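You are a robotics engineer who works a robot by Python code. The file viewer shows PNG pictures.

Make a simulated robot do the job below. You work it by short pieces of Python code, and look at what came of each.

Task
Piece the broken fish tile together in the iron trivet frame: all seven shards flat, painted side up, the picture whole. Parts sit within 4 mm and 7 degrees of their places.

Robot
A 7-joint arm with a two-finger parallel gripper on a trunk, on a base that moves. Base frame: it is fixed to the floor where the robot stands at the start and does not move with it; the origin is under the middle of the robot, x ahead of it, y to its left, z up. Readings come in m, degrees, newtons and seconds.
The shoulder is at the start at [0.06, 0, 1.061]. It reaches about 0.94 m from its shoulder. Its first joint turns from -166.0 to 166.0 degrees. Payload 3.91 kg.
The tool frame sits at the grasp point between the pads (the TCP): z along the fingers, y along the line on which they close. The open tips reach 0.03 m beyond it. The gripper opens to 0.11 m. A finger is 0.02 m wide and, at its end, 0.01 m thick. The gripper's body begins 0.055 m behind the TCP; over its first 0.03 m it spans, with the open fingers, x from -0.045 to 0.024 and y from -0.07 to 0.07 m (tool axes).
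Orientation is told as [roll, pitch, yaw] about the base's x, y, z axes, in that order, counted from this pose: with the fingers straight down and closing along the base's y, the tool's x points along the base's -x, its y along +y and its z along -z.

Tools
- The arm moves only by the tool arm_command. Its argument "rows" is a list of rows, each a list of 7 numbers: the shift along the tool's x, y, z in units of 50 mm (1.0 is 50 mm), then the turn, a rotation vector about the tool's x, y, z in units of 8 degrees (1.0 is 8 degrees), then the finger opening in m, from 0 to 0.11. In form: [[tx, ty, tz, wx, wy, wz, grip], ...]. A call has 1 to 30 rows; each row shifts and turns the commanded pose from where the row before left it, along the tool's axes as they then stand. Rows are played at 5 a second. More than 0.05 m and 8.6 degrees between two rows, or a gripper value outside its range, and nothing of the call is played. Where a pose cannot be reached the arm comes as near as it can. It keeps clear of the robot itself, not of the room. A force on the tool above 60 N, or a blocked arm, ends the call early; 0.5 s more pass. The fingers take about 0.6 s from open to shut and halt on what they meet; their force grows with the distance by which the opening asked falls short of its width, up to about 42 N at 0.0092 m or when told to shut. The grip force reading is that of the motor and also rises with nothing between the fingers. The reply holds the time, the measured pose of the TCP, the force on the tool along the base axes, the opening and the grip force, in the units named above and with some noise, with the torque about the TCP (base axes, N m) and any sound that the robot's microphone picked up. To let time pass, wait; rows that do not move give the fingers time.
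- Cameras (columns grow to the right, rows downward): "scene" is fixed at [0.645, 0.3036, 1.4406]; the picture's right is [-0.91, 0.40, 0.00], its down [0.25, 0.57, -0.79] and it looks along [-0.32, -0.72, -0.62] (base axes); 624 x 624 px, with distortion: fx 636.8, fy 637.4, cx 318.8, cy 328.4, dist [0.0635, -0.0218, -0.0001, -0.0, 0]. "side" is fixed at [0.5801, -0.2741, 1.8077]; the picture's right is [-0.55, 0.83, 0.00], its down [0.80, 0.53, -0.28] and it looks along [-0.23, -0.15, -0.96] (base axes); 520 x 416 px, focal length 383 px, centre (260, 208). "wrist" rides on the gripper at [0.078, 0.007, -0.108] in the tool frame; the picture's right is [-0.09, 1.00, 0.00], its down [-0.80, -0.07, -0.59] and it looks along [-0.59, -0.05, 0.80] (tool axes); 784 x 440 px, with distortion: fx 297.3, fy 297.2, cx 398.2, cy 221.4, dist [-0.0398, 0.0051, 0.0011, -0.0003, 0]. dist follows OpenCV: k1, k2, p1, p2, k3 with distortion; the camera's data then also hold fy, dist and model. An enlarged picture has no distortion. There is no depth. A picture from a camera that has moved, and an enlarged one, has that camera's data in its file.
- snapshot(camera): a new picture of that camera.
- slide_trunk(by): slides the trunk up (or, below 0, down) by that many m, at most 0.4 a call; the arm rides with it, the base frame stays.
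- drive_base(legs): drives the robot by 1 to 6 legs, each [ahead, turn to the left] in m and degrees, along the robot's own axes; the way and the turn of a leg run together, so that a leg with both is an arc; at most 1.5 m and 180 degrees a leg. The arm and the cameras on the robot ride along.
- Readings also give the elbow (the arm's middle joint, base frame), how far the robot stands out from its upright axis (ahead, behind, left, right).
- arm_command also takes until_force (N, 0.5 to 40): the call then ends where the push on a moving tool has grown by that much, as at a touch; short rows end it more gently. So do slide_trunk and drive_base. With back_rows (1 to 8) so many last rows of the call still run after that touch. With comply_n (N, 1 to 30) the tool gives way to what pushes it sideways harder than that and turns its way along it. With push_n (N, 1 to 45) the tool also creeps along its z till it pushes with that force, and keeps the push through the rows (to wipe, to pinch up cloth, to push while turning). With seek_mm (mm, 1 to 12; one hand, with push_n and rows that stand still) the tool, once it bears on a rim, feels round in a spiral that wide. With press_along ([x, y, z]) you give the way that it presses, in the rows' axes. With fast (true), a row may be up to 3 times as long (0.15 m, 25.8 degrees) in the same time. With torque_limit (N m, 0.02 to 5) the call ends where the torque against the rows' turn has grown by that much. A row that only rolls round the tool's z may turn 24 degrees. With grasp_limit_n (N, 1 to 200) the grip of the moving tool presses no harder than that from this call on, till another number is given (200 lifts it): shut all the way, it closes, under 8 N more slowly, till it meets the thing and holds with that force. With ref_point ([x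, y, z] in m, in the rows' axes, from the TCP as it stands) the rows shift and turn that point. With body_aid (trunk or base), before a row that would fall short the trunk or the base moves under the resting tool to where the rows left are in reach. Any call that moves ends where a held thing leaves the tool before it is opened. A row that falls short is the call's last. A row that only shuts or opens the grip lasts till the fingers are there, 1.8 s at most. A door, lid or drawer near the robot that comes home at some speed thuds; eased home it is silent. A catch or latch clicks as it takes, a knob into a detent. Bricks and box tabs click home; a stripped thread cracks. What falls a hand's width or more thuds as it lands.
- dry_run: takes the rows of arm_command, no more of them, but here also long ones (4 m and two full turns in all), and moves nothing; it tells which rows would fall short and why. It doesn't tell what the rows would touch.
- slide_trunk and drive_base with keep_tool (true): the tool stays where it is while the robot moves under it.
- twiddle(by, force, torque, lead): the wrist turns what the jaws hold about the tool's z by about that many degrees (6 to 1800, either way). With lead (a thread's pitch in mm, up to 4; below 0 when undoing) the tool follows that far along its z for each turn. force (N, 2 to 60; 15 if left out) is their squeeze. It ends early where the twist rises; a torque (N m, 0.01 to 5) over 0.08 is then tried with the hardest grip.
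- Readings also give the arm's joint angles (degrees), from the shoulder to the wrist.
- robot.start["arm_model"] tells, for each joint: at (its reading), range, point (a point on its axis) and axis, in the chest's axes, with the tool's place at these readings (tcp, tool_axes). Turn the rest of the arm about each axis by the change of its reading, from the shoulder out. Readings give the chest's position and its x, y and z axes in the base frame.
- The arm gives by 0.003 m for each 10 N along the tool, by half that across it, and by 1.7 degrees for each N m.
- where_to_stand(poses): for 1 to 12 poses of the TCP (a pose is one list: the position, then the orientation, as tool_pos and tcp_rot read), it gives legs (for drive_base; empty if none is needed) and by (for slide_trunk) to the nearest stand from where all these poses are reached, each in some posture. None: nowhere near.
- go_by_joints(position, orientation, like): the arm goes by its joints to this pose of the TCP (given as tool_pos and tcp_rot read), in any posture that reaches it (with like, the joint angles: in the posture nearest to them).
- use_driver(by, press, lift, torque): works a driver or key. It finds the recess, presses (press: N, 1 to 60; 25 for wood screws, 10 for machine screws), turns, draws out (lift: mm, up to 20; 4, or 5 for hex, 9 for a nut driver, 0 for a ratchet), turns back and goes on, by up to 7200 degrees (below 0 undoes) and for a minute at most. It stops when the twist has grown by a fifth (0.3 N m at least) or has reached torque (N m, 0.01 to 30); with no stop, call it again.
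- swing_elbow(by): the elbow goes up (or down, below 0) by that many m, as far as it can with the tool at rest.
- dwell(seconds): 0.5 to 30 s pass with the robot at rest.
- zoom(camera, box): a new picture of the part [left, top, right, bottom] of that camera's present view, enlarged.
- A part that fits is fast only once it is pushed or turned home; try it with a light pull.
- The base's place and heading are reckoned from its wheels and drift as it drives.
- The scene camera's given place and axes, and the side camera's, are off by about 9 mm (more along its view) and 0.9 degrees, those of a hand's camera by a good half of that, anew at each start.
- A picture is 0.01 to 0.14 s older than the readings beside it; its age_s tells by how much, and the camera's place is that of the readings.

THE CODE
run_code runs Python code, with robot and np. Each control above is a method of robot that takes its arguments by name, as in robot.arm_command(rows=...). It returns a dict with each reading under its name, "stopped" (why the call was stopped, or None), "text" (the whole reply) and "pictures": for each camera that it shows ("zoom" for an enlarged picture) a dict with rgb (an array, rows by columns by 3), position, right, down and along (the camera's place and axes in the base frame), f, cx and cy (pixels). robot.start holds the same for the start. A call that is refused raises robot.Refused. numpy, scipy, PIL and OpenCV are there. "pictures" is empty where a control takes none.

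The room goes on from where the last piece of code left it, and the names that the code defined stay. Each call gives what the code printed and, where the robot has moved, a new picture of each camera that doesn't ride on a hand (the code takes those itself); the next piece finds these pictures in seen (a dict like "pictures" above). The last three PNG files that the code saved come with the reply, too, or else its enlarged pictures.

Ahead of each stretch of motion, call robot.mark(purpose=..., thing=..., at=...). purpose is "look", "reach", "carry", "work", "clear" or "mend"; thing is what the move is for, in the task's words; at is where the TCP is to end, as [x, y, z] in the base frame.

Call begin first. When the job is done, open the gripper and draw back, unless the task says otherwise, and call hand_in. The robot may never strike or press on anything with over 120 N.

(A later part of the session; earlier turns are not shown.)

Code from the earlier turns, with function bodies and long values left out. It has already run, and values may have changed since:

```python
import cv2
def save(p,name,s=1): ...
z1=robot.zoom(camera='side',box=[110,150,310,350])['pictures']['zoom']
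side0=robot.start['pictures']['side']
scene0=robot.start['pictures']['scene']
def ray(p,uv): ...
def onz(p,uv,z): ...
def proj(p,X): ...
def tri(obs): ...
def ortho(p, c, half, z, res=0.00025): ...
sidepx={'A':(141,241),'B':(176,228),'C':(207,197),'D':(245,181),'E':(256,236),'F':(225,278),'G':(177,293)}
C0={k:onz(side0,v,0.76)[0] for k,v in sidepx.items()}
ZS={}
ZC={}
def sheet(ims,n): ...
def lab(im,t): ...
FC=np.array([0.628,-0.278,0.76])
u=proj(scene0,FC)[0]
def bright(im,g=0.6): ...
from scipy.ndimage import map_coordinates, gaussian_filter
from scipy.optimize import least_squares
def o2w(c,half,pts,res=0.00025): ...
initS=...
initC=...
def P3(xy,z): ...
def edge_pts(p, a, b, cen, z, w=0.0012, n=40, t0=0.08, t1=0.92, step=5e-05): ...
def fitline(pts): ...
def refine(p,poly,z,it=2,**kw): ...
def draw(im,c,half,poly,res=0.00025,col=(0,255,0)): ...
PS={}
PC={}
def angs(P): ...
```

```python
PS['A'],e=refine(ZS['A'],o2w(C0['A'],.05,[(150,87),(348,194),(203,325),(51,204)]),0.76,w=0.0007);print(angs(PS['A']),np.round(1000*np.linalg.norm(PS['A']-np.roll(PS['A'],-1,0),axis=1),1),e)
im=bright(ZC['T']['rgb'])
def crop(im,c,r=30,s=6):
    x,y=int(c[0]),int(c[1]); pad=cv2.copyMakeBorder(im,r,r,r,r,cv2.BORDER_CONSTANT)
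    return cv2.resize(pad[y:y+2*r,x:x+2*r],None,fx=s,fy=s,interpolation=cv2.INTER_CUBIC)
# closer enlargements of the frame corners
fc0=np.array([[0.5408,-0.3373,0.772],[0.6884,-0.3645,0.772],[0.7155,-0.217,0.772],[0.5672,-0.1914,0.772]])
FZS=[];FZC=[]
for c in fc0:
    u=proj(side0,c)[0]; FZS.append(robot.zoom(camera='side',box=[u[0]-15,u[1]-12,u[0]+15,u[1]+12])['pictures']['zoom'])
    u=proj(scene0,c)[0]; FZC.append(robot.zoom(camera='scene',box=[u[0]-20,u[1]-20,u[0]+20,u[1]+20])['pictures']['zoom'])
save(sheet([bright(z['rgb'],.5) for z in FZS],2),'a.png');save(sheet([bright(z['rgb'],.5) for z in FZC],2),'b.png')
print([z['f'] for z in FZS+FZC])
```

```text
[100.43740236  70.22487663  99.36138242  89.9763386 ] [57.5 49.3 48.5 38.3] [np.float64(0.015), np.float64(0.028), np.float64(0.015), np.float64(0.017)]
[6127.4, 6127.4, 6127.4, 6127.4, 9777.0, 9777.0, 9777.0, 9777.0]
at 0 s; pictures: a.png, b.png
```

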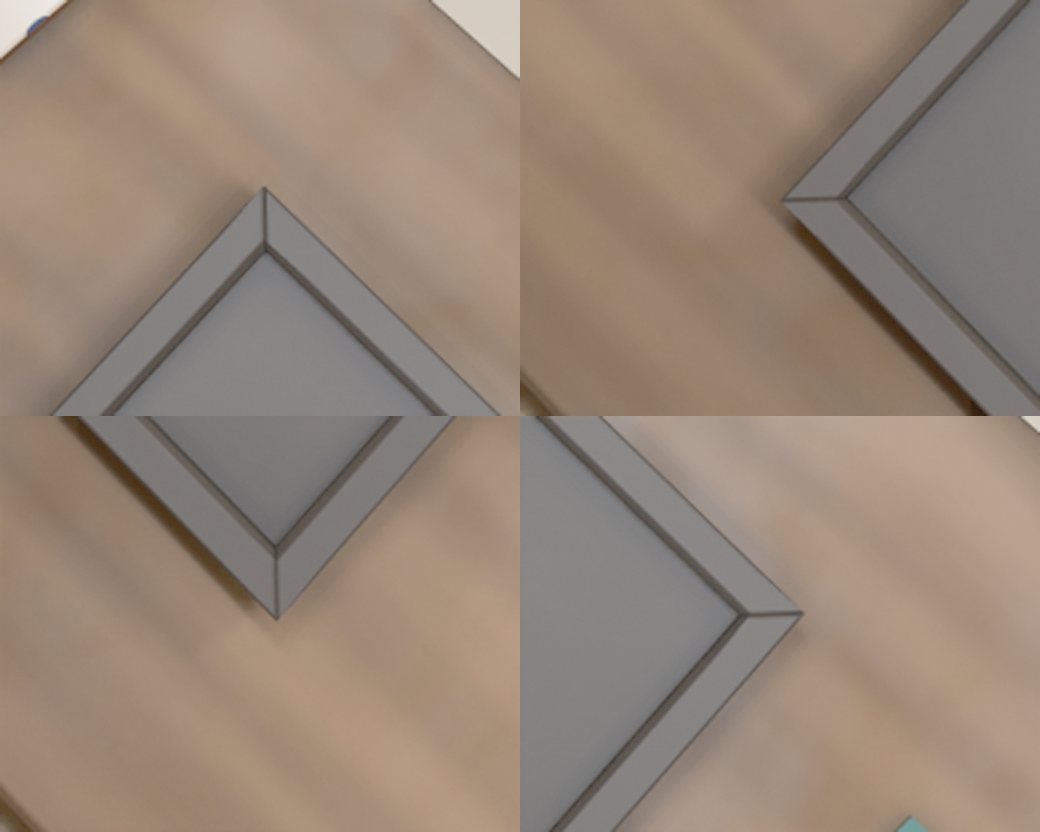

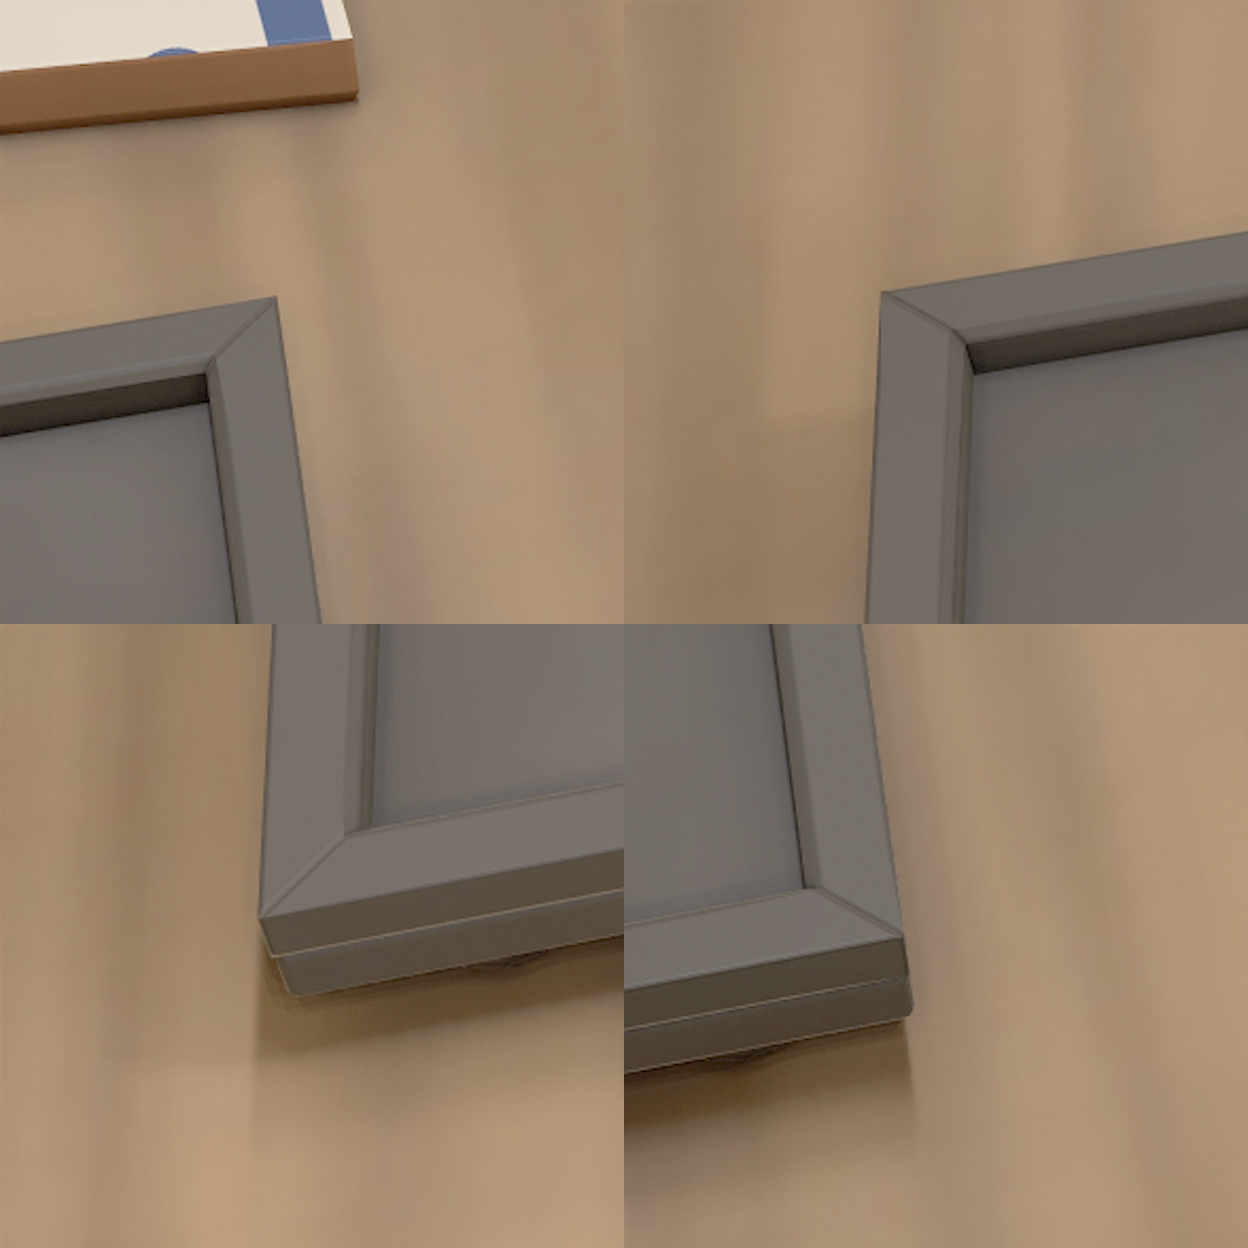

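```python
from scipy.spatial.transform import Rotation as Rot
def corr(p,v):
    R=np.c_[p['right'],p['down'],p['along']]
    U,_,Vt=np.linalg.svd(R);R=U@Vt
    R2=R@Rot.from_rotvec(v[3:6]).as_matrix()
    q=dict(p);q['position']=p['position']+R@v[:3];q['right'],q['down'],q['along']=R2.T
    return q
# observations: (point name, camera name, picture, uv)
OBS=[]
for k in PS:
    for i,uv in enumerate(proj(ZS[k],P3(PS[k],.76))): OBS.append((k+str(i),'side',ZS[k],uv))
for k in PC:
    for i,uv in enumerate(proj(ZC[k],P3(PC[k],.76))): OBS.append((k+str(i),'scene',ZC[k],uv))
for k,i,uv in [('C',0,(53,105)),('C',1,(196,3)),('C',2,(289,273)),('D',0,(47,87)),('D',2,(317,237)),('D',3,(229,291)),('E',0,(247,14)),('E',1,(354,168))]:
    OBS.append((k+str(i),'scene',ZC[k],proj(ZC[k],P3(o2w(C0[k],.05,[uv]),.76))[0]))
for i,uv in enumerate([(265,186),(261,200),(277,204),(284,197)]): OBS.append(('T%d'%i,'side',FZS[i],np.array(uv,float)))
for i,uv in enumerate([(276,296),(258,291),(260,294),(279,313)]): OBS.append(('T%d'%i,'scene',FZC[i],np.array(uv,float)))
names=sorted({o[0] for o in OBS})
def unpack(x):
    cam={'side':x[:6],'scene':x[6:12]}; zs,zt=x[12:14]
    pts={n:np.r_[x[14+2*i:16+2*i],zt if n[0]=='T' else zs] for i,n in enumerate(names)}
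    return cam,pts
def res(x):
    cam,pts=unpack(x);r=[]
    for n,c,p,uv in OBS:
        q=corr(p,cam[c]); r+=list((proj(q,pts[n])[0]-uv)/p['f']*1.1/0.00015)
    for c in cam.values(): r+=list(c[:3]/np.array([.005,.005,.008]))+list(c[3:]/np.radians(.55))
    return np.array(r)
x0=np.r_[np.zeros(12),.76,.773,np.concatenate([[onz(p,uv,.76)[0,:2] for n,c,p,uv in OBS if n==m][0] for m in names])]
s=least_squares(res,x0,x_scale=0.001,loss='soft_l1')
cam,pts=unpack(s.x)
print({k:(np.round(v[:3]*1000,1),np.degrees(v[3:]).round(2)) for k,v in cam.items()},s.x[12:14],np.sqrt(np.mean(s.fun**2)))
cov=np.linalg.inv(s.jac.T@s.jac);print('sd',np.sqrt(np.diag(cov))[12:18])
def poly(k): return np.array([pts[k+str(i)][:2] for i in range(4)])
def lens(P): return np.round(1000*np.linalg.norm(P-np.roll(P,-1,0),axis=1),1)
for k in 'ABCDEFGT': print(k,lens(poly(k)),angs(poly(k)).round(1),poly(k).mean(0))
S=lambda p:corr(p,cam['side']); Cc=lambda p:corr(p,cam['scene'])
print(tri([(S(FZS[0]),(266,253)),(Cc(FZC[0]),(210,402))]),tri([(S(FZS[1]),(329,198)),(Cc(FZC[1]),(350,374))]))
zf=tri([(S(FZS[0]),(266,253)),(Cc(FZC[0]),(210,402))])[0][2]
inner=np.array([onz(S(FZS[i]),uv,zf)[0,:2] for i,uv in enumerate([(266,253),(329,198),(275,129),(220,199)])]);print(inner,lens(inner),angs(inner))
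def vert(p,xy,uv):
    zz=np.linspace(0.7,1.3,6001); e=np.linalg.norm(proj(p,np.c_[np.tile(xy[:2],(len(zz),1)),zz])-uv,axis=1); return zz[e.argmin()],e.min()
print('F',vert(Cc(FZC[0]),pts['F3'],(352,39)),vert(Cc(FZC[0]),pts['F3'],(358,97)))
print('rim',vert(Cc(FZC[2]),pts['T2'],(274,331)),vert(Cc(FZC[0]),inner[0],(207,372)),vert(Cc(FZC[0]),inner[0],(210,402)))
print('stand top',tri([(S(side0),(663/2.5,613/2.5)),(Cc(scene0),(247,259))]),tri([(S(side0),(1099/2.5,990/2.5)),(Cc(scene0),(358,558))]))
zt=0.75
for n,uv in dict(tabFR=(563,337),tabBR=(250,623),tabF2=(1250,935),tabB2=(638,1038),standlow=(752,558),standlow2=(1070,820),foot=(636,689),foot2=(958,974)).items(): print(n,onz(S(side0),np.array(uv)/2.5,zt))
for n,uv in dict(wall0=(672,430),wall1=(866,250),cab=(1020,370),cab0=(866,255)).items(): print(n,onz(S(side0),np.array(uv)/2.5,0))
```

```text
{'side': (array([-1.5,  1.3,  0.4]), array([0.33, 0.22, 0.12])), 'scene': (array([ 2. , -0.6, -0.3]), array([ 0.6 ,  0.38, -0.37]))} [0.77043081 0.78280376] 0.9807788622055671
sd [0.0100445  0.00992615 0.0065941  0.00944841 0.00682894 0.01002351]
A [57.  48.8 48.1 37.9] [100.3  70.2  99.4  90. ] [ 0.57948157 -0.65972117]
B [70.  33.1 77.3 39. ] [109.8  79.6 103.4  67.2] [ 0.4999806  -0.60798169]
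C [44.3 72.3 31.7 61.7] [ 94.9  74.8  90.  100.2] [ 0.37635993 -0.58328564]
D [38.6 62.2 25.7 69.7] [ 70.3  99.4  90.  100.2] [ 0.27871684 -0.52536406]
E [47.6 63.5 35.9 70.3] [ 80.6  89.4 100.1  90. ] [ 0.39378454 -0.407039  ]
F [36.4 57.1 57.3 63.1] [ 90.8 109.7  79.6  79.8] [ 0.54179125 -0.41314885]
G [62.9 51.4 55.3 31.8] [ 87.1  79.6  80.5 112.8] [ 0.63929957 -0.49273566]
T [150.3 150.3 150.2 150.2] [90.  89.9 90.  90. ] [ 0.62014442 -0.27812246]
(array([ 0.54151065, -0.33302617,  0.77796418]), [np.float64(8.593710680230207e-05), np.float64(8.593710680244371e-05)]) (array([ 0.67517718, -0.35681473,  0.77807434]), [np.float64(4.2237389354211126e-05), np.float64(4.223738935436395e-05)])
[[ 0.54159597 -0.33303678]
 [ 0.67522954 -0.35682578]
 [ 0.69915423 -0.22324734]
 [ 0.56511866 -0.19902589]] [135.7 135.7 136.2 136.1] [90.13825913 90.06048108 90.08897328 89.71228651]
F (np.float64(0.7701), np.float64(1.4736400992972467)) (np.float64(0.7623), np.float64(0.516059547715169))
rim (np.float64(0.778), np.float64(1.2788944231525983)) (np.float64(0.7818999999999999), np.float64(3.5232222521519714)) (np.float64(0.778), np.float64(1.9184748154288598))
stand top (array([ 0.44731469, -0.34709323,  1.0281476 ]), [np.float64(2.4024329094998132e-05), np.float64(2.402432909493188e-05)]) (array([0.50772826, 0.07627685, 1.03133748]), [np.float64(0.00031536478744237487), np.float64(0.000315364787442535)])
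tabFR [[ 0.17951712 -0.66126965  0.75      ]]
tabBR [[ 0.66119196 -0.75176971  0.75      ]]
tabF2 [[0.35009077 0.31045177 0.75      ]]
tabB2 [[ 0.77135495 -0.16083591  0.75      ]]
standlow [[ 0.29035083 -0.32279538  0.75      ]]
standlow2 [[0.34946806 0.1066937  0.75      ]]
foot [[ 0.48616111 -0.35172246  0.75      ]]
foot2 [[0.54594148 0.07767576 0.75      ]]
wall0 [[-0.05579851 -0.63229124  0.        ]]
wall1 [[-6.34409768e-01 -5.08903734e-01 -2.22044605e-16]]
cab [[-0.56299624 -0.1028128   0.        ]]
cab0 [[-0.62373742 -0.50285765  0.        ]]
at 0 s; pictures: none, as the robot has not moved
```

```python
K7='ABCDEFG'
def R2(a): return np.array([[np.cos(a),-np.sin(a)],[np.sin(a),np.cos(a)]])
def centroid(P):
    Q=np.roll(P,-1,0);cr=P[:,0]*Q[:,1]-Q[:,0]*P[:,1];return ((P+Q)*cr[:,None]).sum(0)/(3*cr.sum())
W0={k:poly(k) for k in K7}
# tile axes: X up in the picture, Y to the left (like the base's axes)
outer={'A':[((2,3),'L'),((3,0),'U')],'B':[((1,2),'D')],'C':[((1,2),'D'),((2,3),'L')],'D':[((1,2),'R'),((2,3),'D')],'E':[((2,3),'U'),((3,0),'R')],'F':[((2,3),'U')],'G':[((1,2),'L')]}
ND={'U':np.array([1,0]),'D':np.array([-1,0]),'L':np.array([0,1]),'R':np.array([0,-1])}
match=[('B',0,'D',3),('B',2,'C',0),('B',2,'G',3),('B',3,'F',0),('D',0,'E',0),('E',1,'F',3),('F',1,'A',0),('A',1,'G',2),('G',0,'C',3)]
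def enorm(P,i):
    a,b=P[i],P[(i+1)%4];d=(b-a)/np.linalg.norm(b-a);n=np.array([d[1],-d[0]]);return n if n@(a-P.mean(0))>0 else -n
def solve_puzzle(W):
    L={k:W[k]-centroid(W[k]) for k in K7}
    def place(x): return {k:L[k]@R2(x[3*i+2]).T+x[3*i:3*i+2] for i,k in enumerate(K7)}
    def rs(x):
        Q=place(x);h,g=x[21:23];r=[]
        for k in K7:
            for (i,j),d in outer[k]: r+=[Q[k][i]@ND[d]-h,Q[k][j]@ND[d]-h]
        for a,i,b,j in match:
            n=enorm(Q[a],i)
            r+=[(Q[b][j]-Q[a][i])@n-g,(Q[b][(j+1)%4]-Q[a][i])@n-g]
        return np.array(r)*1000
    x=[]
    for k in K7:
        (i,j),d=outer[k][0];n=enorm(L[k],i)
        x+=[0,0,np.arctan2(ND[d][1],ND[d][0])-np.arctan2(n[1],n[0])]
    s=least_squares(rs,np.r_[x,.067,.001],x_scale=0.01)
    print('half',s.x[21],'gap',s.x[22],'rms',np.sqrt(np.mean(s.fun**2)),abs(s.fun).max())
    return place(s.x),{k:s.x[3*i:3*i+3] for i,k in enumerate(K7)}
TP,TX=solve_puzzle(W0)
for k in K7: print(k,(TP[k]*1000).round(1).tolist(),np.degrees(TX[k][2]).round(1))
zs=pts['A0'][2]
def render(TP,TX,half=0.075,res=0.00015):
    n=int(2*half/res);r,c=np.mgrid[0:n,0:n];T=np.c_[half-(r.ravel()+.5)*res,half-(c.ravel()+.5)*res]
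    out=np.zeros((n,n,3),np.uint8)
    for k in K7:
        Wp=(T-TX[k][:2])@R2(TX[k][2])+centroid(W0[k]);uv=proj(S(ZS[k]),P3(Wp,zs)).astype(np.float32)
        im=cv2.remap(ZS[k]['rgb'],uv[:,0].reshape(n,n),uv[:,1].reshape(n,n),cv2.INTER_CUBIC)
        m=np.all([(T-TP[k][i])@enorm(TP[k],i)<0 for i in range(4)],0).reshape(n,n);out[m]=im[m]
        cv2.putText(out,k,(int((half-TX[k][1])/res),int((half-TX[k][0])/res)),0,1.5,(255,0,255),3)
    return out
save(render(TP,TX),'a.png')
u=proj(Cc(scene0),pts['F3'])[0]; u0=proj(scene0,pts['F3'])[0]
zz=robot.zoom(camera='scene',box=[u[0]-12,u[1]-10,u[0]+8,u[1]+10])['pictures']['zoom'];save(bright(zz['rgb'],.45),'b.png');print(zz['f'])
u=proj(Cc(scene0),pts['A3'])[0]
zz2=robot.zoom(camera='scene',box=[u[0]-10,u[1]-10,u[0]+10,u[1]+10])['pictures']['zoom'];save(bright(zz2['rgb'],.45),'c.png')
```

```text
half 0.06686186403697357 gap 0.001344045645050159 rms 0.17008898105621767 0.780840517867888
A [[66.9, 29.0], [10.8, 18.8], [18.8, 66.9], [66.9, 66.9]] -51.1
B [[2.0, -27.1], [-66.8, -39.8], [-66.9, -6.7], [8.3, 11.4]] 272.7
C [[-24.2, 5.7], [-67.0, -5.7], [-66.7, 66.7], [-34.9, 66.6]] 250.1
D [[1.6, -28.6], [-4.7, -66.7], [-66.9, -66.9], [-66.9, -41.2]] -31.8
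E [[-3.4, -66.9], [4.4, -19.9], [66.9, -31.0], [66.9, -66.9]] -135.0
F [[4.7, -18.5], [10.7, 17.4], [66.9, 27.7], [66.9, -29.7]] -174.6
G [[-22.7, 5.2], [-33.9, 67.1], [17.5, 67.0], [8.3, 12.5]] 203.5
9777.0
at 0 s; pictures: a.png, b.png, c.png
```

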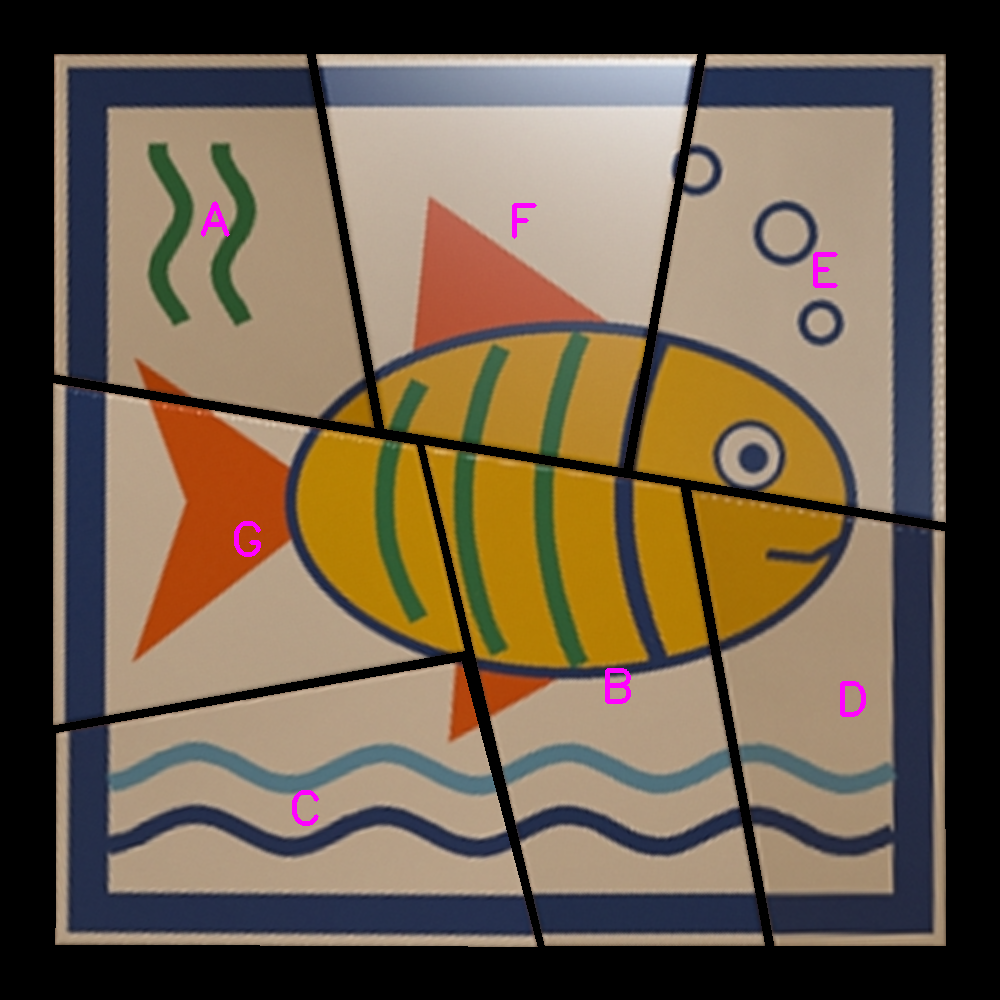

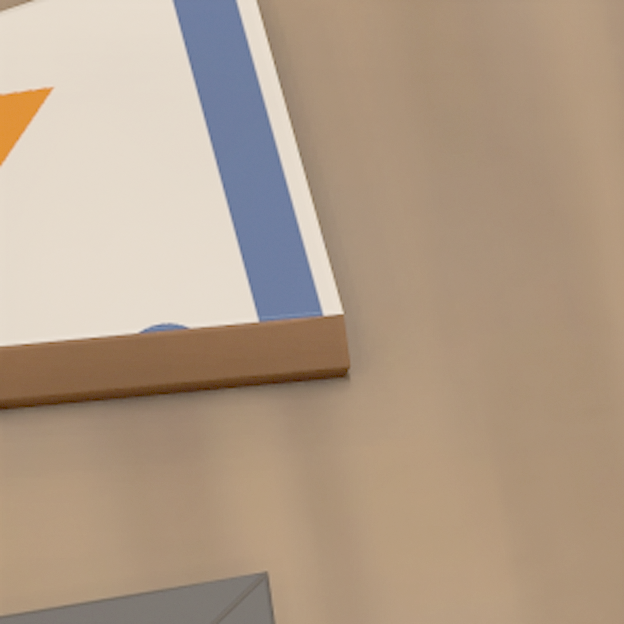

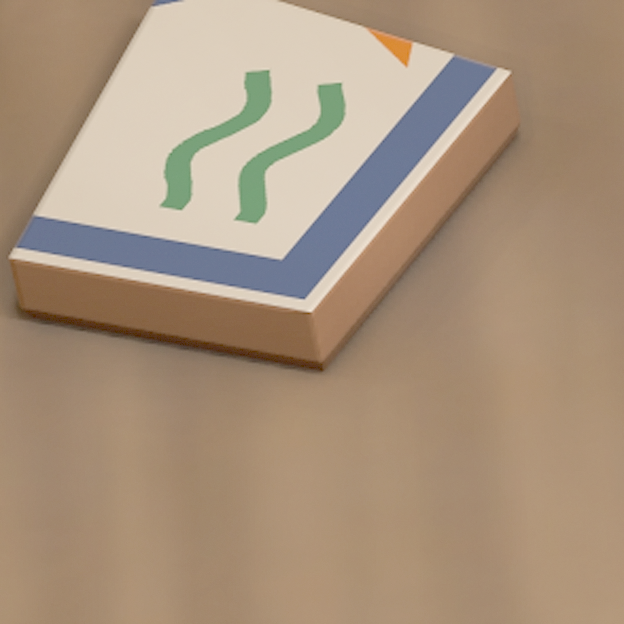

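```python
h1=robot.zoom(camera='scene',box=[424,0,624,200])['pictures']['zoom']
h2=robot.zoom(camera='side',box=[320,0,440,96])['pictures']['zoom']
h3=robot.zoom(camera='side',box=[320,60,520,310])['pictures']['zoom']
save(bright(h1['rgb']),'a.png',2);save(bright(h2['rgb']),'b.png',2);save(bright(scene0['rgb'],.7),'c.png',2)
print(h1['f'],h2['f'])
```

```text
2016.3 1659.5
at 0 s; pictures: a.png, b.png, c.png
```

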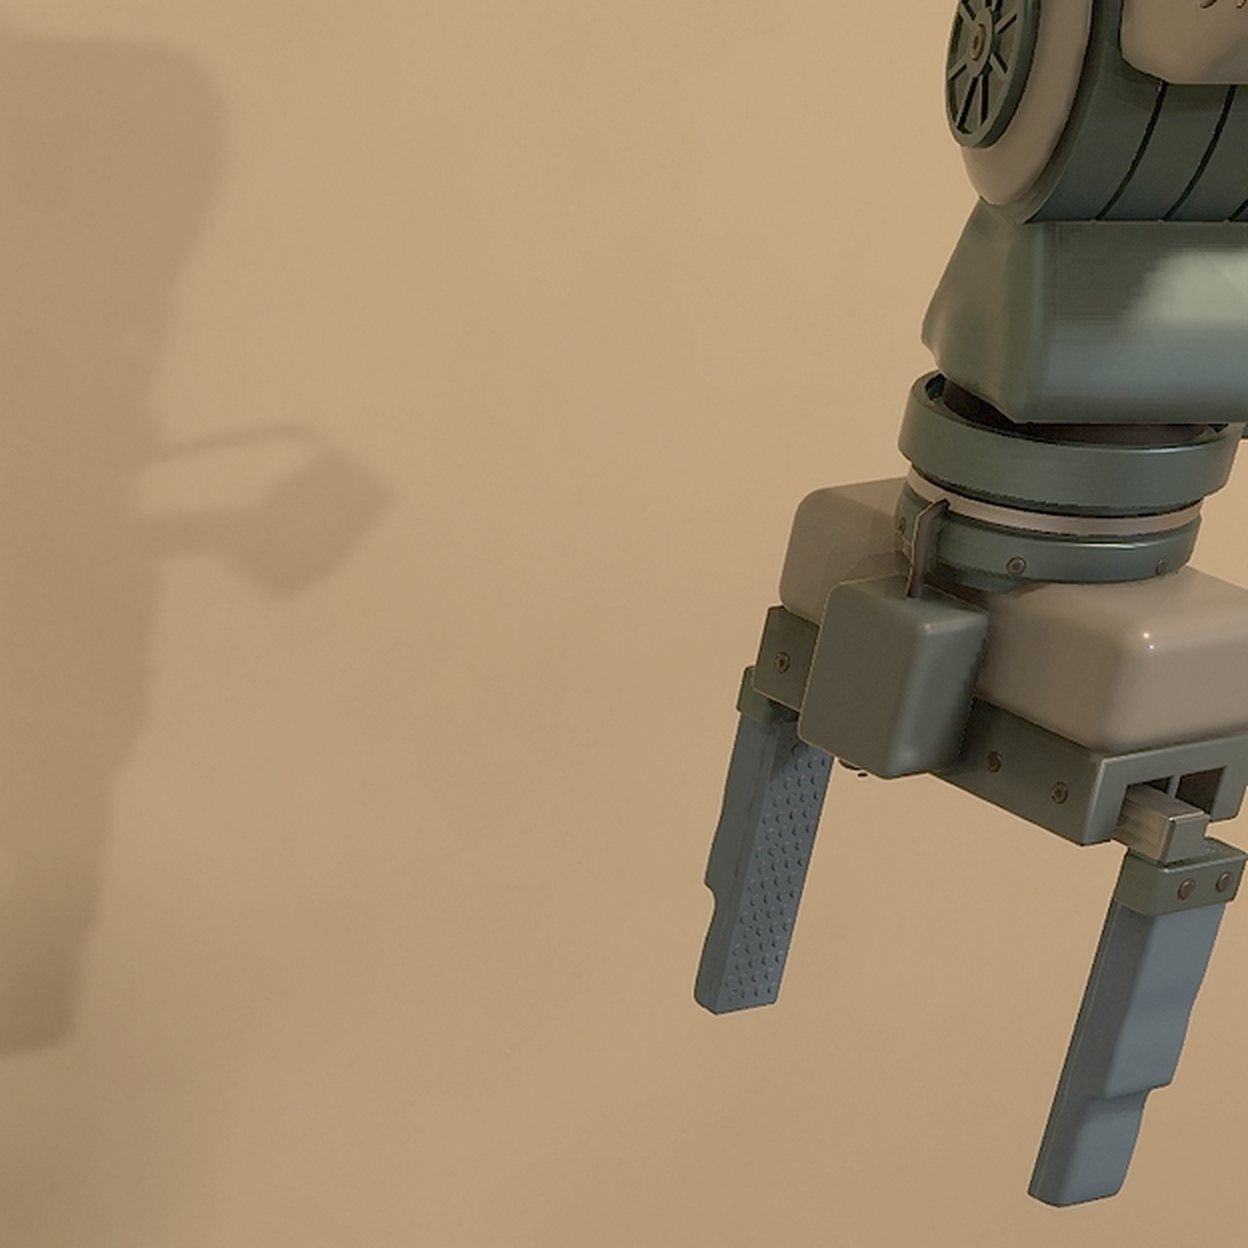

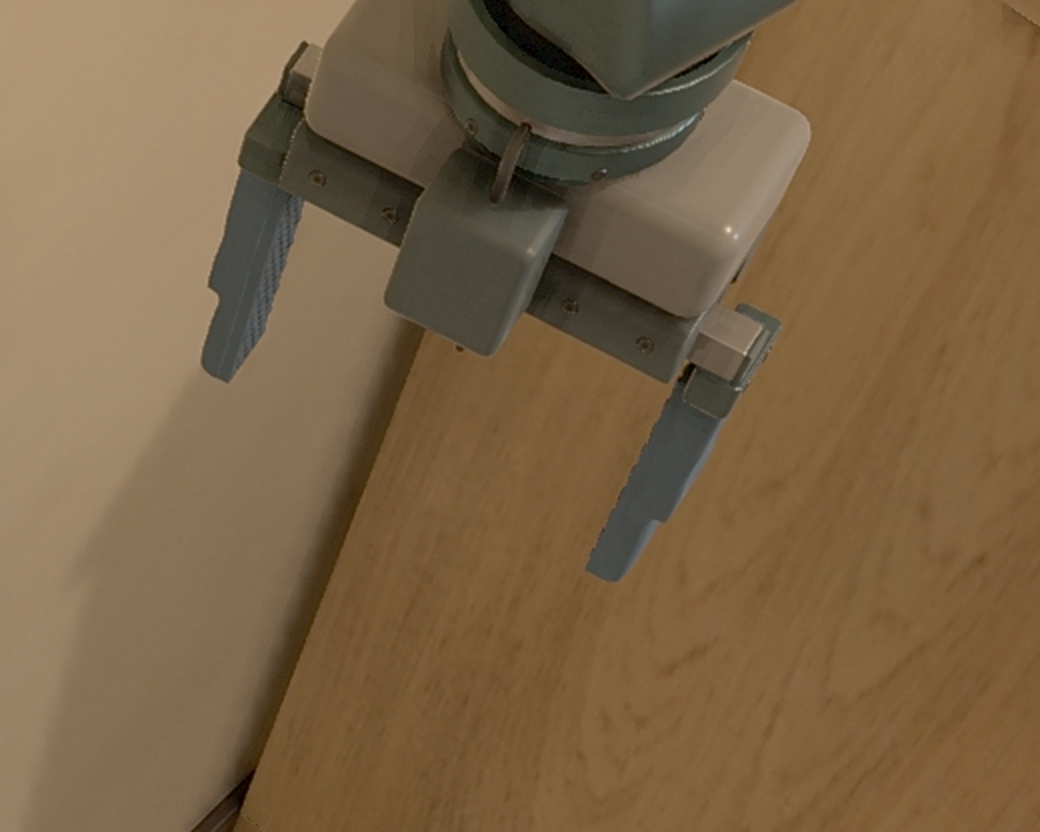

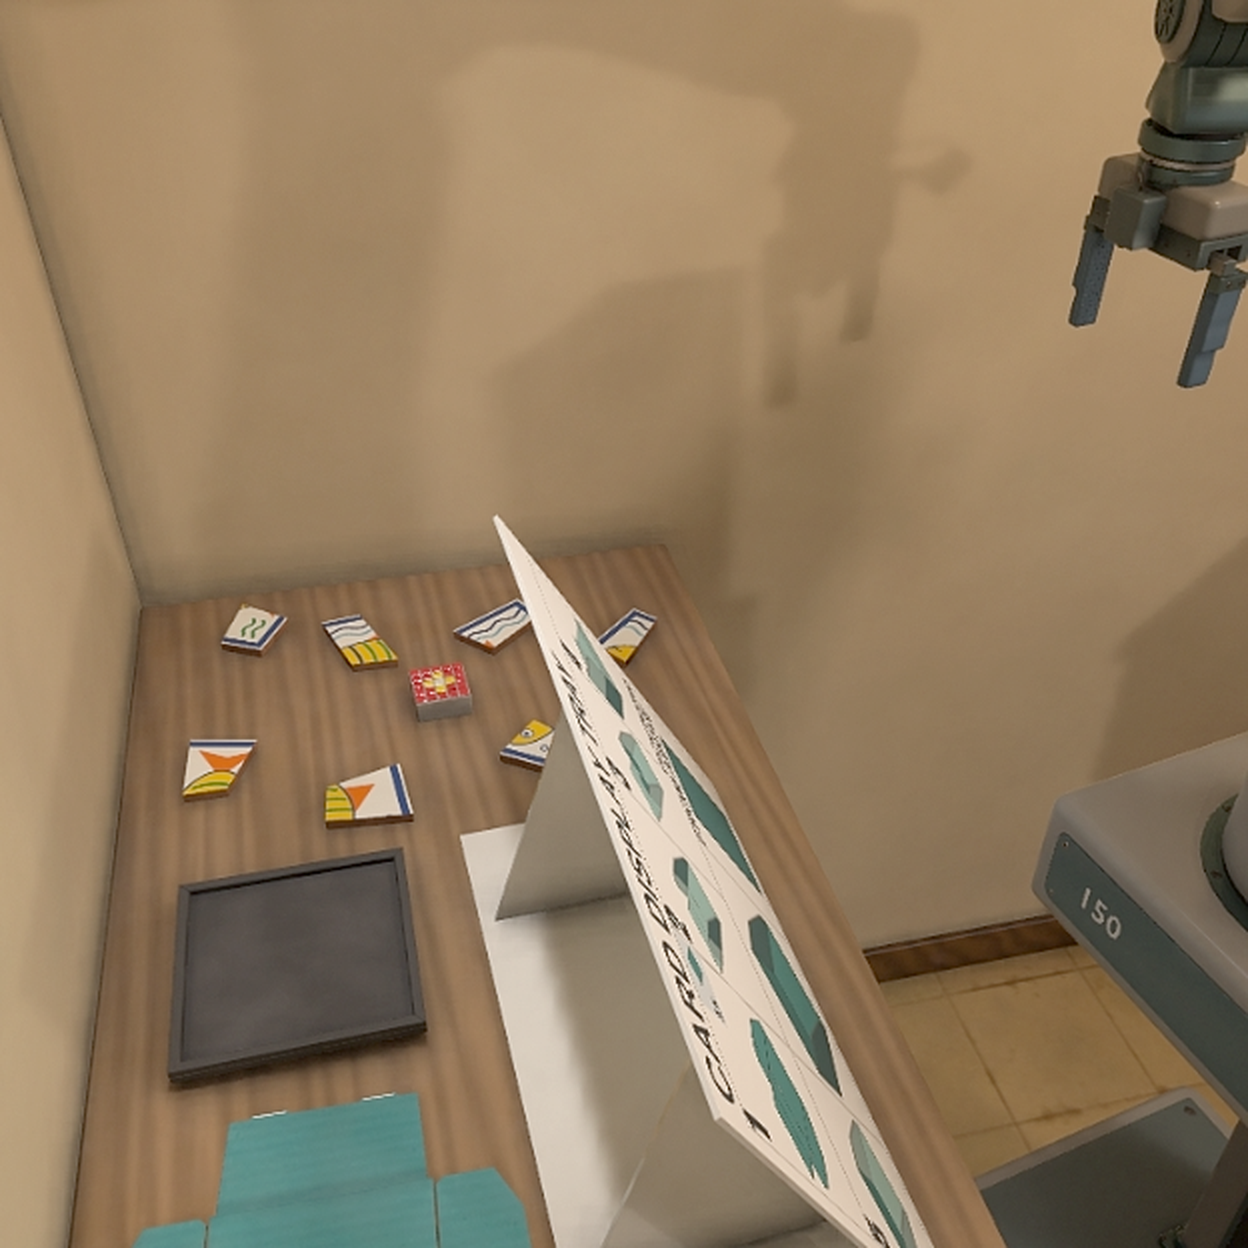

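```python
def Rtool(rpy): return Rot.from_euler('xyz',rpy,degrees=True).as_matrix()@np.diag([-1.,1,-1])
st=robot.start; p0=np.array(st['tool_pos']); R0=Rtool(st['tcp_rot'])
def tl(v): return p0+R0@np.array(v)
# mend the corner of C that the orange paint misled
PS['C'],e=refine(ZS['C'],o2w(C0['C'],.05,[(64,134),(208,28),(307,302),(188,346)]),0.76,w=0.0007,t0=0.25);print(lens(PS['C']),angs(PS['C']))
save(draw(cv2.resize(ortho(ZS['C'],C0['C'],0.05,0.76,.0001),None,fx=1,fy=1),C0['C'],.05,PS['C'],.0001),'a.png')
KNOWN=[(tl([-.01,-.055,.03]),'scene',h1,np.array([716,1014])/2,.0007),(tl([.01,-.055,.03]),'scene',h1,np.array([776,1002])/2,.0007),(tl([-.01,.055,.03]),'scene',h1,np.array([1029,1193])/2,.0007),
(tl([-.01,-.055,.03]),'side',h2,np.array([229,381])/2,.0007),(tl([-.01,.055,.03]),'side',h2,np.array([586,570])/2,.0007)]
def res2(x):
    cam,pts=unpack(x);r=list(res(x))
    for X,c,p,uv,sg in KNOWN: r+=list((proj(corr(p,cam[c]),X)[0]-uv)/p['f']*1.1/sg)
    return np.array(r)
s=least_squares(res2,s.x,x_scale=0.001,loss='soft_l1');cam,pts=unpack(s.x)
print({k:(np.round(v[:3]*1000,1),np.degrees(v[3:]).round(2)) for k,v in cam.items()},s.x[12:14],s.fun[-10:].round(1))
cov=np.linalg.inv(s.jac.T@s.jac);print('sd',np.sqrt(np.diag(cov))[12:18])
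for k in 'ABCDEFGT': print(k,lens(poly(k)),angs(poly(k)).round(1),poly(k).mean(0))
def totool(X): return (R0.T@(X-p0)).round(4)
for n,a,b in [('rail',(1084,845),(670,382)),('railtop',(1106,758),(700,318)),('body hl',(1148,638),(730,233)),('box',(888,778),(488,356)),('box2',(800,735),(385,300)),('box hl',(930,628),(531,252)),('wrist',(1025,420),(628,97)),('fing',(1058,1206),(615,582))]:
    X,e=tri([(Cc(h1),np.array(a)/2),(S(h2),np.array(b)/2)]);print(n,totool(X),np.round(e[0],4))
T2=lambda a,b:tri([(Cc(scene0),np.array(a)/2),(S(side0),np.array(b)/2.5)])
for n,a,b in [('standtopR',(495,517),(663,613)),('standtopL',(716,1116),(1099,990)),('gusset foot',(496,919),(703,735)),('foot',(461,834),(636,689)),('tabFR',(666,544),(563,337)),('tabBR',(141,607),(250,623)),('chest',(1058,800),(985,535)),('basecorner',(1190,1088),(935,423))]: print(n,T2(a,b))
print(robot.where_to_stand(poses=[[.58,-.66,.8,0,0,-10],[.68,-.23,.81,0,0,-10],[.28,-.525,.8,0,0,0],[.64,-.49,.8,0,0,-10]])['text'])
```

```text
[45.  73.2 32.1 63.5] [ 93.37668784  76.1198933   90.14966239 100.35375646]
{'side': (array([-0.9, -3.3,  6.6]), array([0.34, 0.25, 0.17])), 'scene': (array([  1. , -15.8,  11.6]), array([ 0.6 ,  0.44, -0.34]))} [0.79204908 0.8040855 ] [ 0.6  0.   1.9 -0.1 -1.3 -0.2  0.5  0.8 -1.6 -0.5]
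sd [0.00183574 0.00178564 0.00439059 0.00346671 0.00432311 0.00356327]
A [55.5 47.5 46.8 36.9] [100.3  70.2  99.4  90. ] [ 0.57326003 -0.65277807]
B [68.2 32.2 75.4 38. ] [109.7  79.6 103.4  67.2] [ 0.4958352  -0.60227781]
C [43.2 70.5 30.9 60.2] [ 94.9  74.8  90.  100.3] [ 0.3753744 -0.5780895]
D [37.6 60.7 25.1 67.9] [ 70.3  99.4  90.  100.2] [ 0.28026363 -0.52153753]
E [46.4 61.9 35.  68.5] [ 80.6  89.4 100.1  90. ] [ 0.39255244 -0.40633291]
F [35.5 55.7 55.9 61.5] [ 90.8 109.7  79.6  79.8] [ 0.53680113 -0.41244164]
G [61.3 50.1 53.9 31. ] [ 87.1  79.6  80.5 112.8] [ 0.63174398 -0.49010468]
T [146.4 146.5 146.4 146.4] [90. 90. 90. 90.] [ 0.61331826 -0.28093766]
rail [-0.0218  0.0547 -0.0545] 0.0001
railtop [-0.0204  0.0537 -0.0737] 0.001
body hl [-0.0167  0.0514 -0.0977] 0.0002
box [-0.0429  0.0143 -0.0584] 0.0002
box2 [-0.0428 -0.0149 -0.0586] 0.0001
box hl [-0.0411  0.0139 -0.0913] 0.0003
wrist [-0.0345  0.0195 -0.1359] 0.0002
fing [-0.0092  0.0644  0.0294] 0.0001
standtopR (array([ 0.44459633, -0.34786249,  1.04383296]), [np.float64(0.00037293131689820593), np.float64(0.000372931316898143)])
standtopL (array([0.50420374, 0.06458741, 1.04632336]), [np.float64(0.0003348386273508432), np.float64(0.0003348386273507734)])
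gusset foot (array([ 0.48612902, -0.26734494,  0.78776584]), [np.float64(0.0006123300049447636), np.float64(0.0006123300049446326)])
foot (array([ 0.484203  , -0.35137892,  0.78803569]), [np.float64(0.00011298597084270689), np.float64(0.00011298597084279957)])
tabFR (array([ 0.18535429, -0.6501045 ,  0.78171852]), [np.float64(0.0016724816984213992), np.float64(0.0016724816984214775)])
tabBR (array([ 0.65400771, -0.73870071,  0.7810176 ]), [np.float64(0.0018820703557540276), np.float64(0.0018820703557540727)])
chest (array([ 0.16884565, -0.13379134,  0.89048237]), [np.float64(0.009117574539502417), np.float64(0.009117574539502333)])
basecorner (array([-0.23140576, -0.20712004,  0.2584917 ]), [np.float64(0.0006147492162099877), np.float64(0.0006147492162100078)])
legs: [[0.0, -56.3], [0.2704, 0.0], [0.0, 56.3]]
by: 0.1
at 0 s; pictures: scene, side, a.png
```

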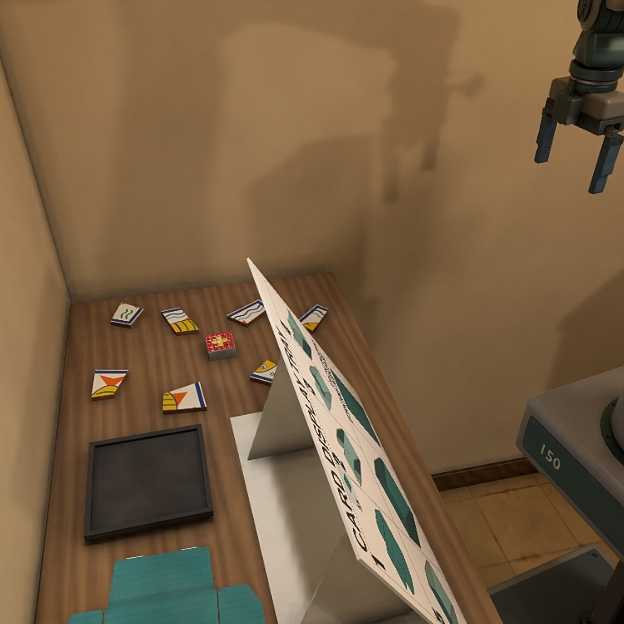

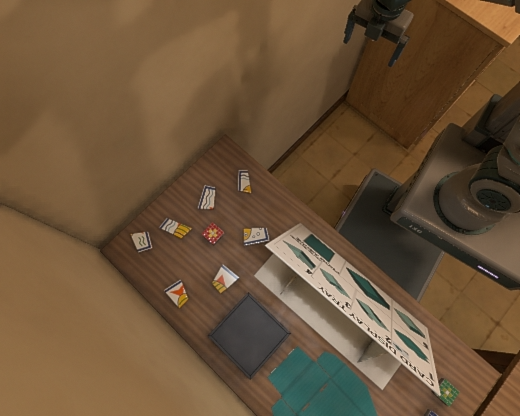

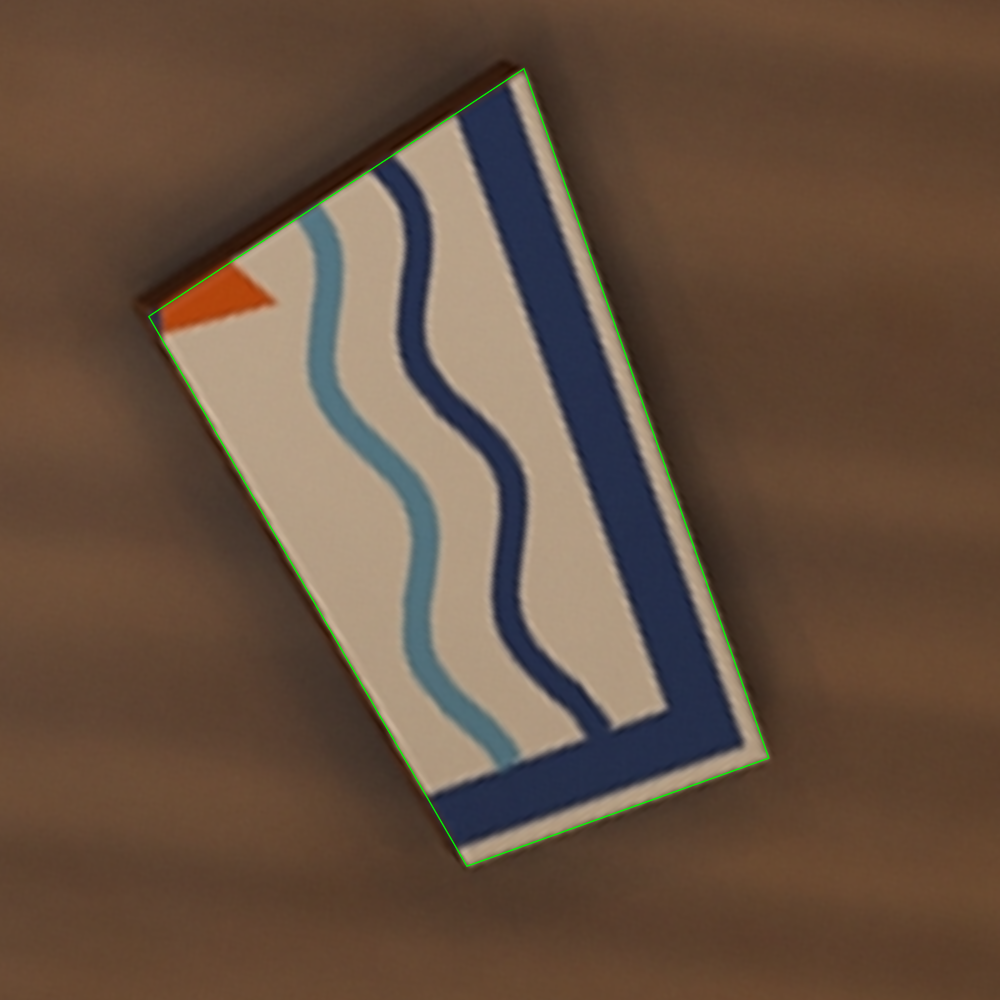

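```python
from scipy.spatial import cKDTree
OBS=[o for o in OBS if not (o[0][0]=='C' and (o[1]=='side' or o[0]=='C0'))]
for i,uv in enumerate(proj(ZS['C'],P3(PS['C'],.76))): OBS.append(('C'+str(i),'side',ZS['C'],uv))
s=least_squares(res2,s.x,x_scale=0.001,loss='soft_l1');cam,pts=unpack(s.x);xfix=s.x.copy()
W0={k:poly(k) for k in K7};zs=pts['A0'][2];TP,TX=solve_puzzle(W0)
Z='' 
g=lambda uv,z=0.783:onz(S(side0),np.array(uv)/2.5,z)[0]
print('thick',zs-vert(Cc(zz2),pts['A3'],(323,362))[0],zs-vert(Cc(zz2),pts['A3'],(322,370))[0],zs-vert(Cc(zz2),pts['A3'],(310,311))[0])
print('low',g((752,558),.788),g((1070,820),.788),'tab',g((1250,935)),g((638,1038)),g((250,623)),g((563,337)))
sTR=np.array([0.4446,-0.3479,1.044]);sTL=np.array([0.5042,0.0646,1.046]);sBR=g((752,558),.788);sBL=g((1070,820),.788)
def quad(a,b,c,d,n=80):
    u,v=np.meshgrid(np.linspace(0,1,n),np.linspace(0,1,n));u=u.ravel()[:,None];v=v.ravel()[:,None]
    return (a*(1-u)+b*u)*(1-v)+(d*(1-u)+c*u)*v
gf=np.array([0.486,-0.267,0.788]);t_=0.2;gt=sTR+(sTL-sTR)*t_;gb=sBR+(sBL-sBR)*t_;gt=gb+(gt-gb)*.9
standpts=np.vstack([quad(sTR,sTL,sBL,sBR,110),quad(gt,gt,gf,gb,60),quad(gt,gt,gf,gb,60)+(sTL-sTR)*.6])
rb=np.array([onz(S(z1),uv,.805)[0] for uv in [(267,150),(289,173),(266,196),(243,173)]]);print(rb)
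blockpts=np.vstack([quad(*rb,n=20)-[0,0,dz] for dz in (0,.005,.01,.015)])
tree=cKDTree(standpts);btree=cKDTree(blockpts)
cBR=g((250,623));cFR=g((563,337));cB2=g((638,1038))
def nrm2(a,b,inside):
    d=(b-a)[:2];n=np.array([d[1],-d[0]])/np.linalg.norm(d);n=n if n@(inside-a[:2])>0 else -n;return n,n@a[:2]
walls=[nrm2(cBR,cB2,np.array([0,0])),nrm2(cBR,cFR,np.array([0,0]))];print(walls)
def boxpts(x0,x1,y0,y1,z0,z1,d=0.006):
    G=np.stack(np.meshgrid(*[np.linspace(a,b,max(2,int((b-a)/d)+1)) for a,b in ((x0,x1),(y0,y1),(z0,z1))]),-1).reshape(-1,3)
    return G[np.any(np.isclose(G,[x0,y0,z0])|np.isclose(G,[x1,y1,z1]),1)]
def handpts(w):
    ym=max(0.058,w/2+.016)
    return np.vstack([boxpts(-.01,.01,w/2,w/2+.01,0,.03),boxpts(-.01,.01,-w/2-.01,-w/2,0,.03),boxpts(-.012,.012,w/2,w/2+.015,-.055,0),boxpts(-.012,.012,-w/2-.015,-w/2,-.055,0),
      boxpts(-.024,.024,-ym,ym,-.1,-.055),boxpts(-.045,-.02,-.017,.017,-.095,-.057),boxpts(.02,.11,-.015,.029,-.145,-.093)])
def clear_hand(p,R,w):
    H=p+handpts(w)@R.T
    ax=p-np.linspace(.1,.25,16)[:,None]*R[:,2];rad=np.where(np.linspace(.1,.25,16)<.135,.04,.05)
    st_=min(tree.query(H)[0].min(),(tree.query(ax)[0]-rad).min())
    wl=min(min((H[:,:2]@n-o).min(),(ax[:,:2]@n-o-rad).min()) for n,o in walls)
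    return st_,wl,btree.query(H)[0].min()
FT=poly('T');fcen=FT.mean(0);fang=np.arctan2(*((FT[1]-FT[0]+FT[2]-FT[3])[::-1]));print(fcen,np.degrees(fang))
def grasp(P,i,shift=0.005):
    # pads on edges i and i+2; gives centre, closing direction, width at the pads' wide end
    n1,n2=enorm(P,i),enorm(P,(i+2)%4);y=(n1-n2)/np.linalg.norm(n1-n2);t=n1+n2;wedge=2*np.degrees(np.arcsin(np.linalg.norm(t)/2));t=t/np.linalg.norm(t)
    c=centroid(P)+t*shift*min(1,wedge/9)
    q=c-t*0.01
    a=(P[i]-q)@n1/(y@n1);b=(P[(i+2)%4]-q)@n2/(y@n2)
    return c+y*(a+b)/2,y,a-b,wedge
def wrap(a): return (a+180)%360-180
for k in K7:
  for i in (0,1):
    c,y,w,wd=grasp(W0[k],i)
    if wd>15: continue
    ct,yt,_,_=grasp(TP[k],i)
    for fl in (0,180):
        yaw=wrap(np.degrees(np.arctan2(y[1],y[0]))-90+fl);cp=clear_hand(np.r_[c,.818],Rtool([0,0,yaw]),w+.016)
        o=''
        for q in range(4):
            Rq=R2(fang+q*np.pi/2);c2=fcen+Rq@ct;y2=Rq@yt;yaw2=wrap(np.degrees(np.arctan2(y2[1],y2[0]))-90+fl)
            cl=clear_hand(np.r_[c2,.835],Rtool([0,0,yaw2]),w+.006);o+=' | %4.0f st%3.0f wl%3.0f'%(yaw2,cl[0]*1000,cl[1]*1000)
        print(k,i,'w%2.0f wd%2.0f yaw%5.0f st%3.0f wl%3.0f bl%3.0f'%(w*1000,wd,yaw,*(np.array(cp)*1000)),o)
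```

```text
half 0.06522246450045455 gap 0.001314436205091811 rms 0.029010506305984857 0.08977399988869986
thick 0.006923993853660715 0.007923993853660605 -0.00017600614633939138
low [ 0.29612988 -0.32328751  0.788     ] [0.35324071 0.08880343 0.788     ] tab [0.35292096 0.28715759 0.783     ] [ 0.7586638 -0.1678428  0.783    ] [ 0.65187231 -0.73731704  0.783     ] [ 0.18757306 -0.64974452  0.783     ]
[[ 0.42704012 -0.52060678  0.805     ]
 [ 0.43648173 -0.47953187  0.805     ]
 [ 0.47705335 -0.48692868  0.805     ]
 [ 0.46873203 -0.5287839   0.805     ]]
[(array([-0.98286747,  0.18431366]), np.float64(-0.7766016982494363)), (array([0.18534427, 0.98267365]), np.float64(-0.6037212219084286))]
[ 0.6131908  -0.28080277] -10.182233490630201
A 0 w42 wd10 yaw -124 st278 wl 22 bl115  |  175 st149 wl-34 |  -95 st 52 wl107 |   -5 st 15 wl116 |   85 st131 wl 17
A 0 w42 wd10 yaw   56 st278 wl-35 bl115  |   -5 st 94 wl 29 |   85 st 52 wl107 |  175 st 60 wl 53 |  -95 st131 wl 17
A 1 w51 wd 9 yaw  136 st277 wl-13 bl132  |   75 st132 wl 22 |  165 st 60 wl 60 | -105 st 51 wl103 |  -15 st 93 wl 23
A 1 w51 wd 9 yaw  -44 st229 wl 10 bl116  | -105 st132 wl 22 |  -15 st 32 wl121 |   75 st 51 wl103 |  165 st150 wl-38
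B 0 w34 wd 3 yaw  -81 st164 wl 53 bl 68  | -178 st 68 wl 39 |  -88 st100 wl 44 |    2 st 76 wl 41 |   92 st 78 wl 76
B 0 w34 wd 3 yaw   99 st210 wl-10 bl 68  |    2 st 10 wl103 |   92 st100 wl 44 | -178 st133 wl-22 |  -88 st 78 wl 76
B 1 w70 wd 9 yaw  173 st212 wl 43 bl 34  |   75 st 51 wl 94 |  165 st121 wl -9 | -105 st114 wl 31 |  -15 st 44 wl 92
B 1 w70 wd 9 yaw   -7 st212 wl 43 bl 34  | -105 st 51 wl 94 |  -15 st 64 wl 52 |   75 st114 wl 31 |  165 st 85 wl 31
C 0 w67 wd14 yaw  -64 st128 wl 55 bl 23  |  177 st 65 wl 52 |  -93 st 55 wl 94 |   -3 st 83 wl 29 |   87 st122 wl 29
C 0 w67 wd14 yaw  116 st184 wl  4 bl 23  |   -3 st 17 wl115 |   87 st 55 wl 94 |  177 st141 wl-33 |  -93 st122 wl 29
C 1 w38 wd10 yaw -155 st180 wl 43 bl 63  |   85 st 47 wl110 |  175 st 69 wl 45 |  -95 st132 wl 15 |   -5 st 87 wl 37
C 1 w38 wd10 yaw   25 st180 wl 28 bl 63  |  -95 st 47 wl110 |   -5 st 18 wl107 |   85 st132 wl 15 |  175 st142 wl-25
D 0 w64 wd 9 yaw  -63 st127 wl 85 bl 92  | -105 st 58 wl 96 |  -15 st 98 wl 18 |   75 st128 wl 29 |  165 st 54 wl 66
D 0 w64 wd 9 yaw  117 st148 wl 35 bl 92  |   75 st 58 wl 96 |  165 st155 wl-43 | -105 st128 wl 29 |  -15 st 27 wl127
D 1 w32 wd10 yaw -143 st110 wl 84 bl118  |  175 st 69 wl 46 |  -95 st135 wl 12 |   -5 st 89 wl 36 |   85 st 44 wl113
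D 1 w32 wd10 yaw   37 st152 wl 50 bl120  |   -5 st 21 wl108 |   85 st135 wl 12 |  175 st144 wl-26 |  -95 st 44 wl113
E 0 w66 wd 9 yaw -140 st 14 wl218 bl 31  |   75 st119 wl 29 |  165 st142 wl-29 | -105 st 62 wl 96 |  -15 st  6 wl112
E 0 w66 wd 9 yaw   40 st 14 wl179 bl 31  | -105 st119 wl 29 |  -15 st 91 wl 32 |   75 st 62 wl 96 |  165 st 63 wl 51
E 1 w42 wd10 yaw  130 st 14 wl187 bl 79  |  -15 st 82 wl 35 |   75 st133 wl 17 |  165 st 72 wl 48 | -105 st 45 wl107
E 1 w42 wd10 yaw  -50 st  2 wl219 bl 79  |  165 st139 wl-25 | -105 st133 wl 17 |  -15 st 43 wl109 |   75 st 45 wl107
F 0 w58 wd 9 yaw -100 st 64 wl115 bl 68  |   75 st122 wl 26 |  165 st102 wl 16 | -105 st 50 wl 99 |  -15 st 49 wl 68
F 0 w58 wd 9 yaw   80 st 64 wl115 bl 68  | -105 st122 wl 26 |  -15 st 57 wl 76 |   75 st 50 wl 99 |  165 st106 wl  7
G 1 w58 wd13 yaw  163 st181 wl-41 bl124  |   -4 st 48 wl 75 |   86 st 50 wl 99 |  176 st103 wl  6 |  -94 st125 wl 24
G 1 w58 wd13 yaw  -17 st142 wl 20 bl115  |  176 st104 wl 12 |  -94 st 50 wl 99 |   -4 st 45 wl 69 |   86 st125 wl 24
at 0 s; pictures: none, as the robot has not moved
```

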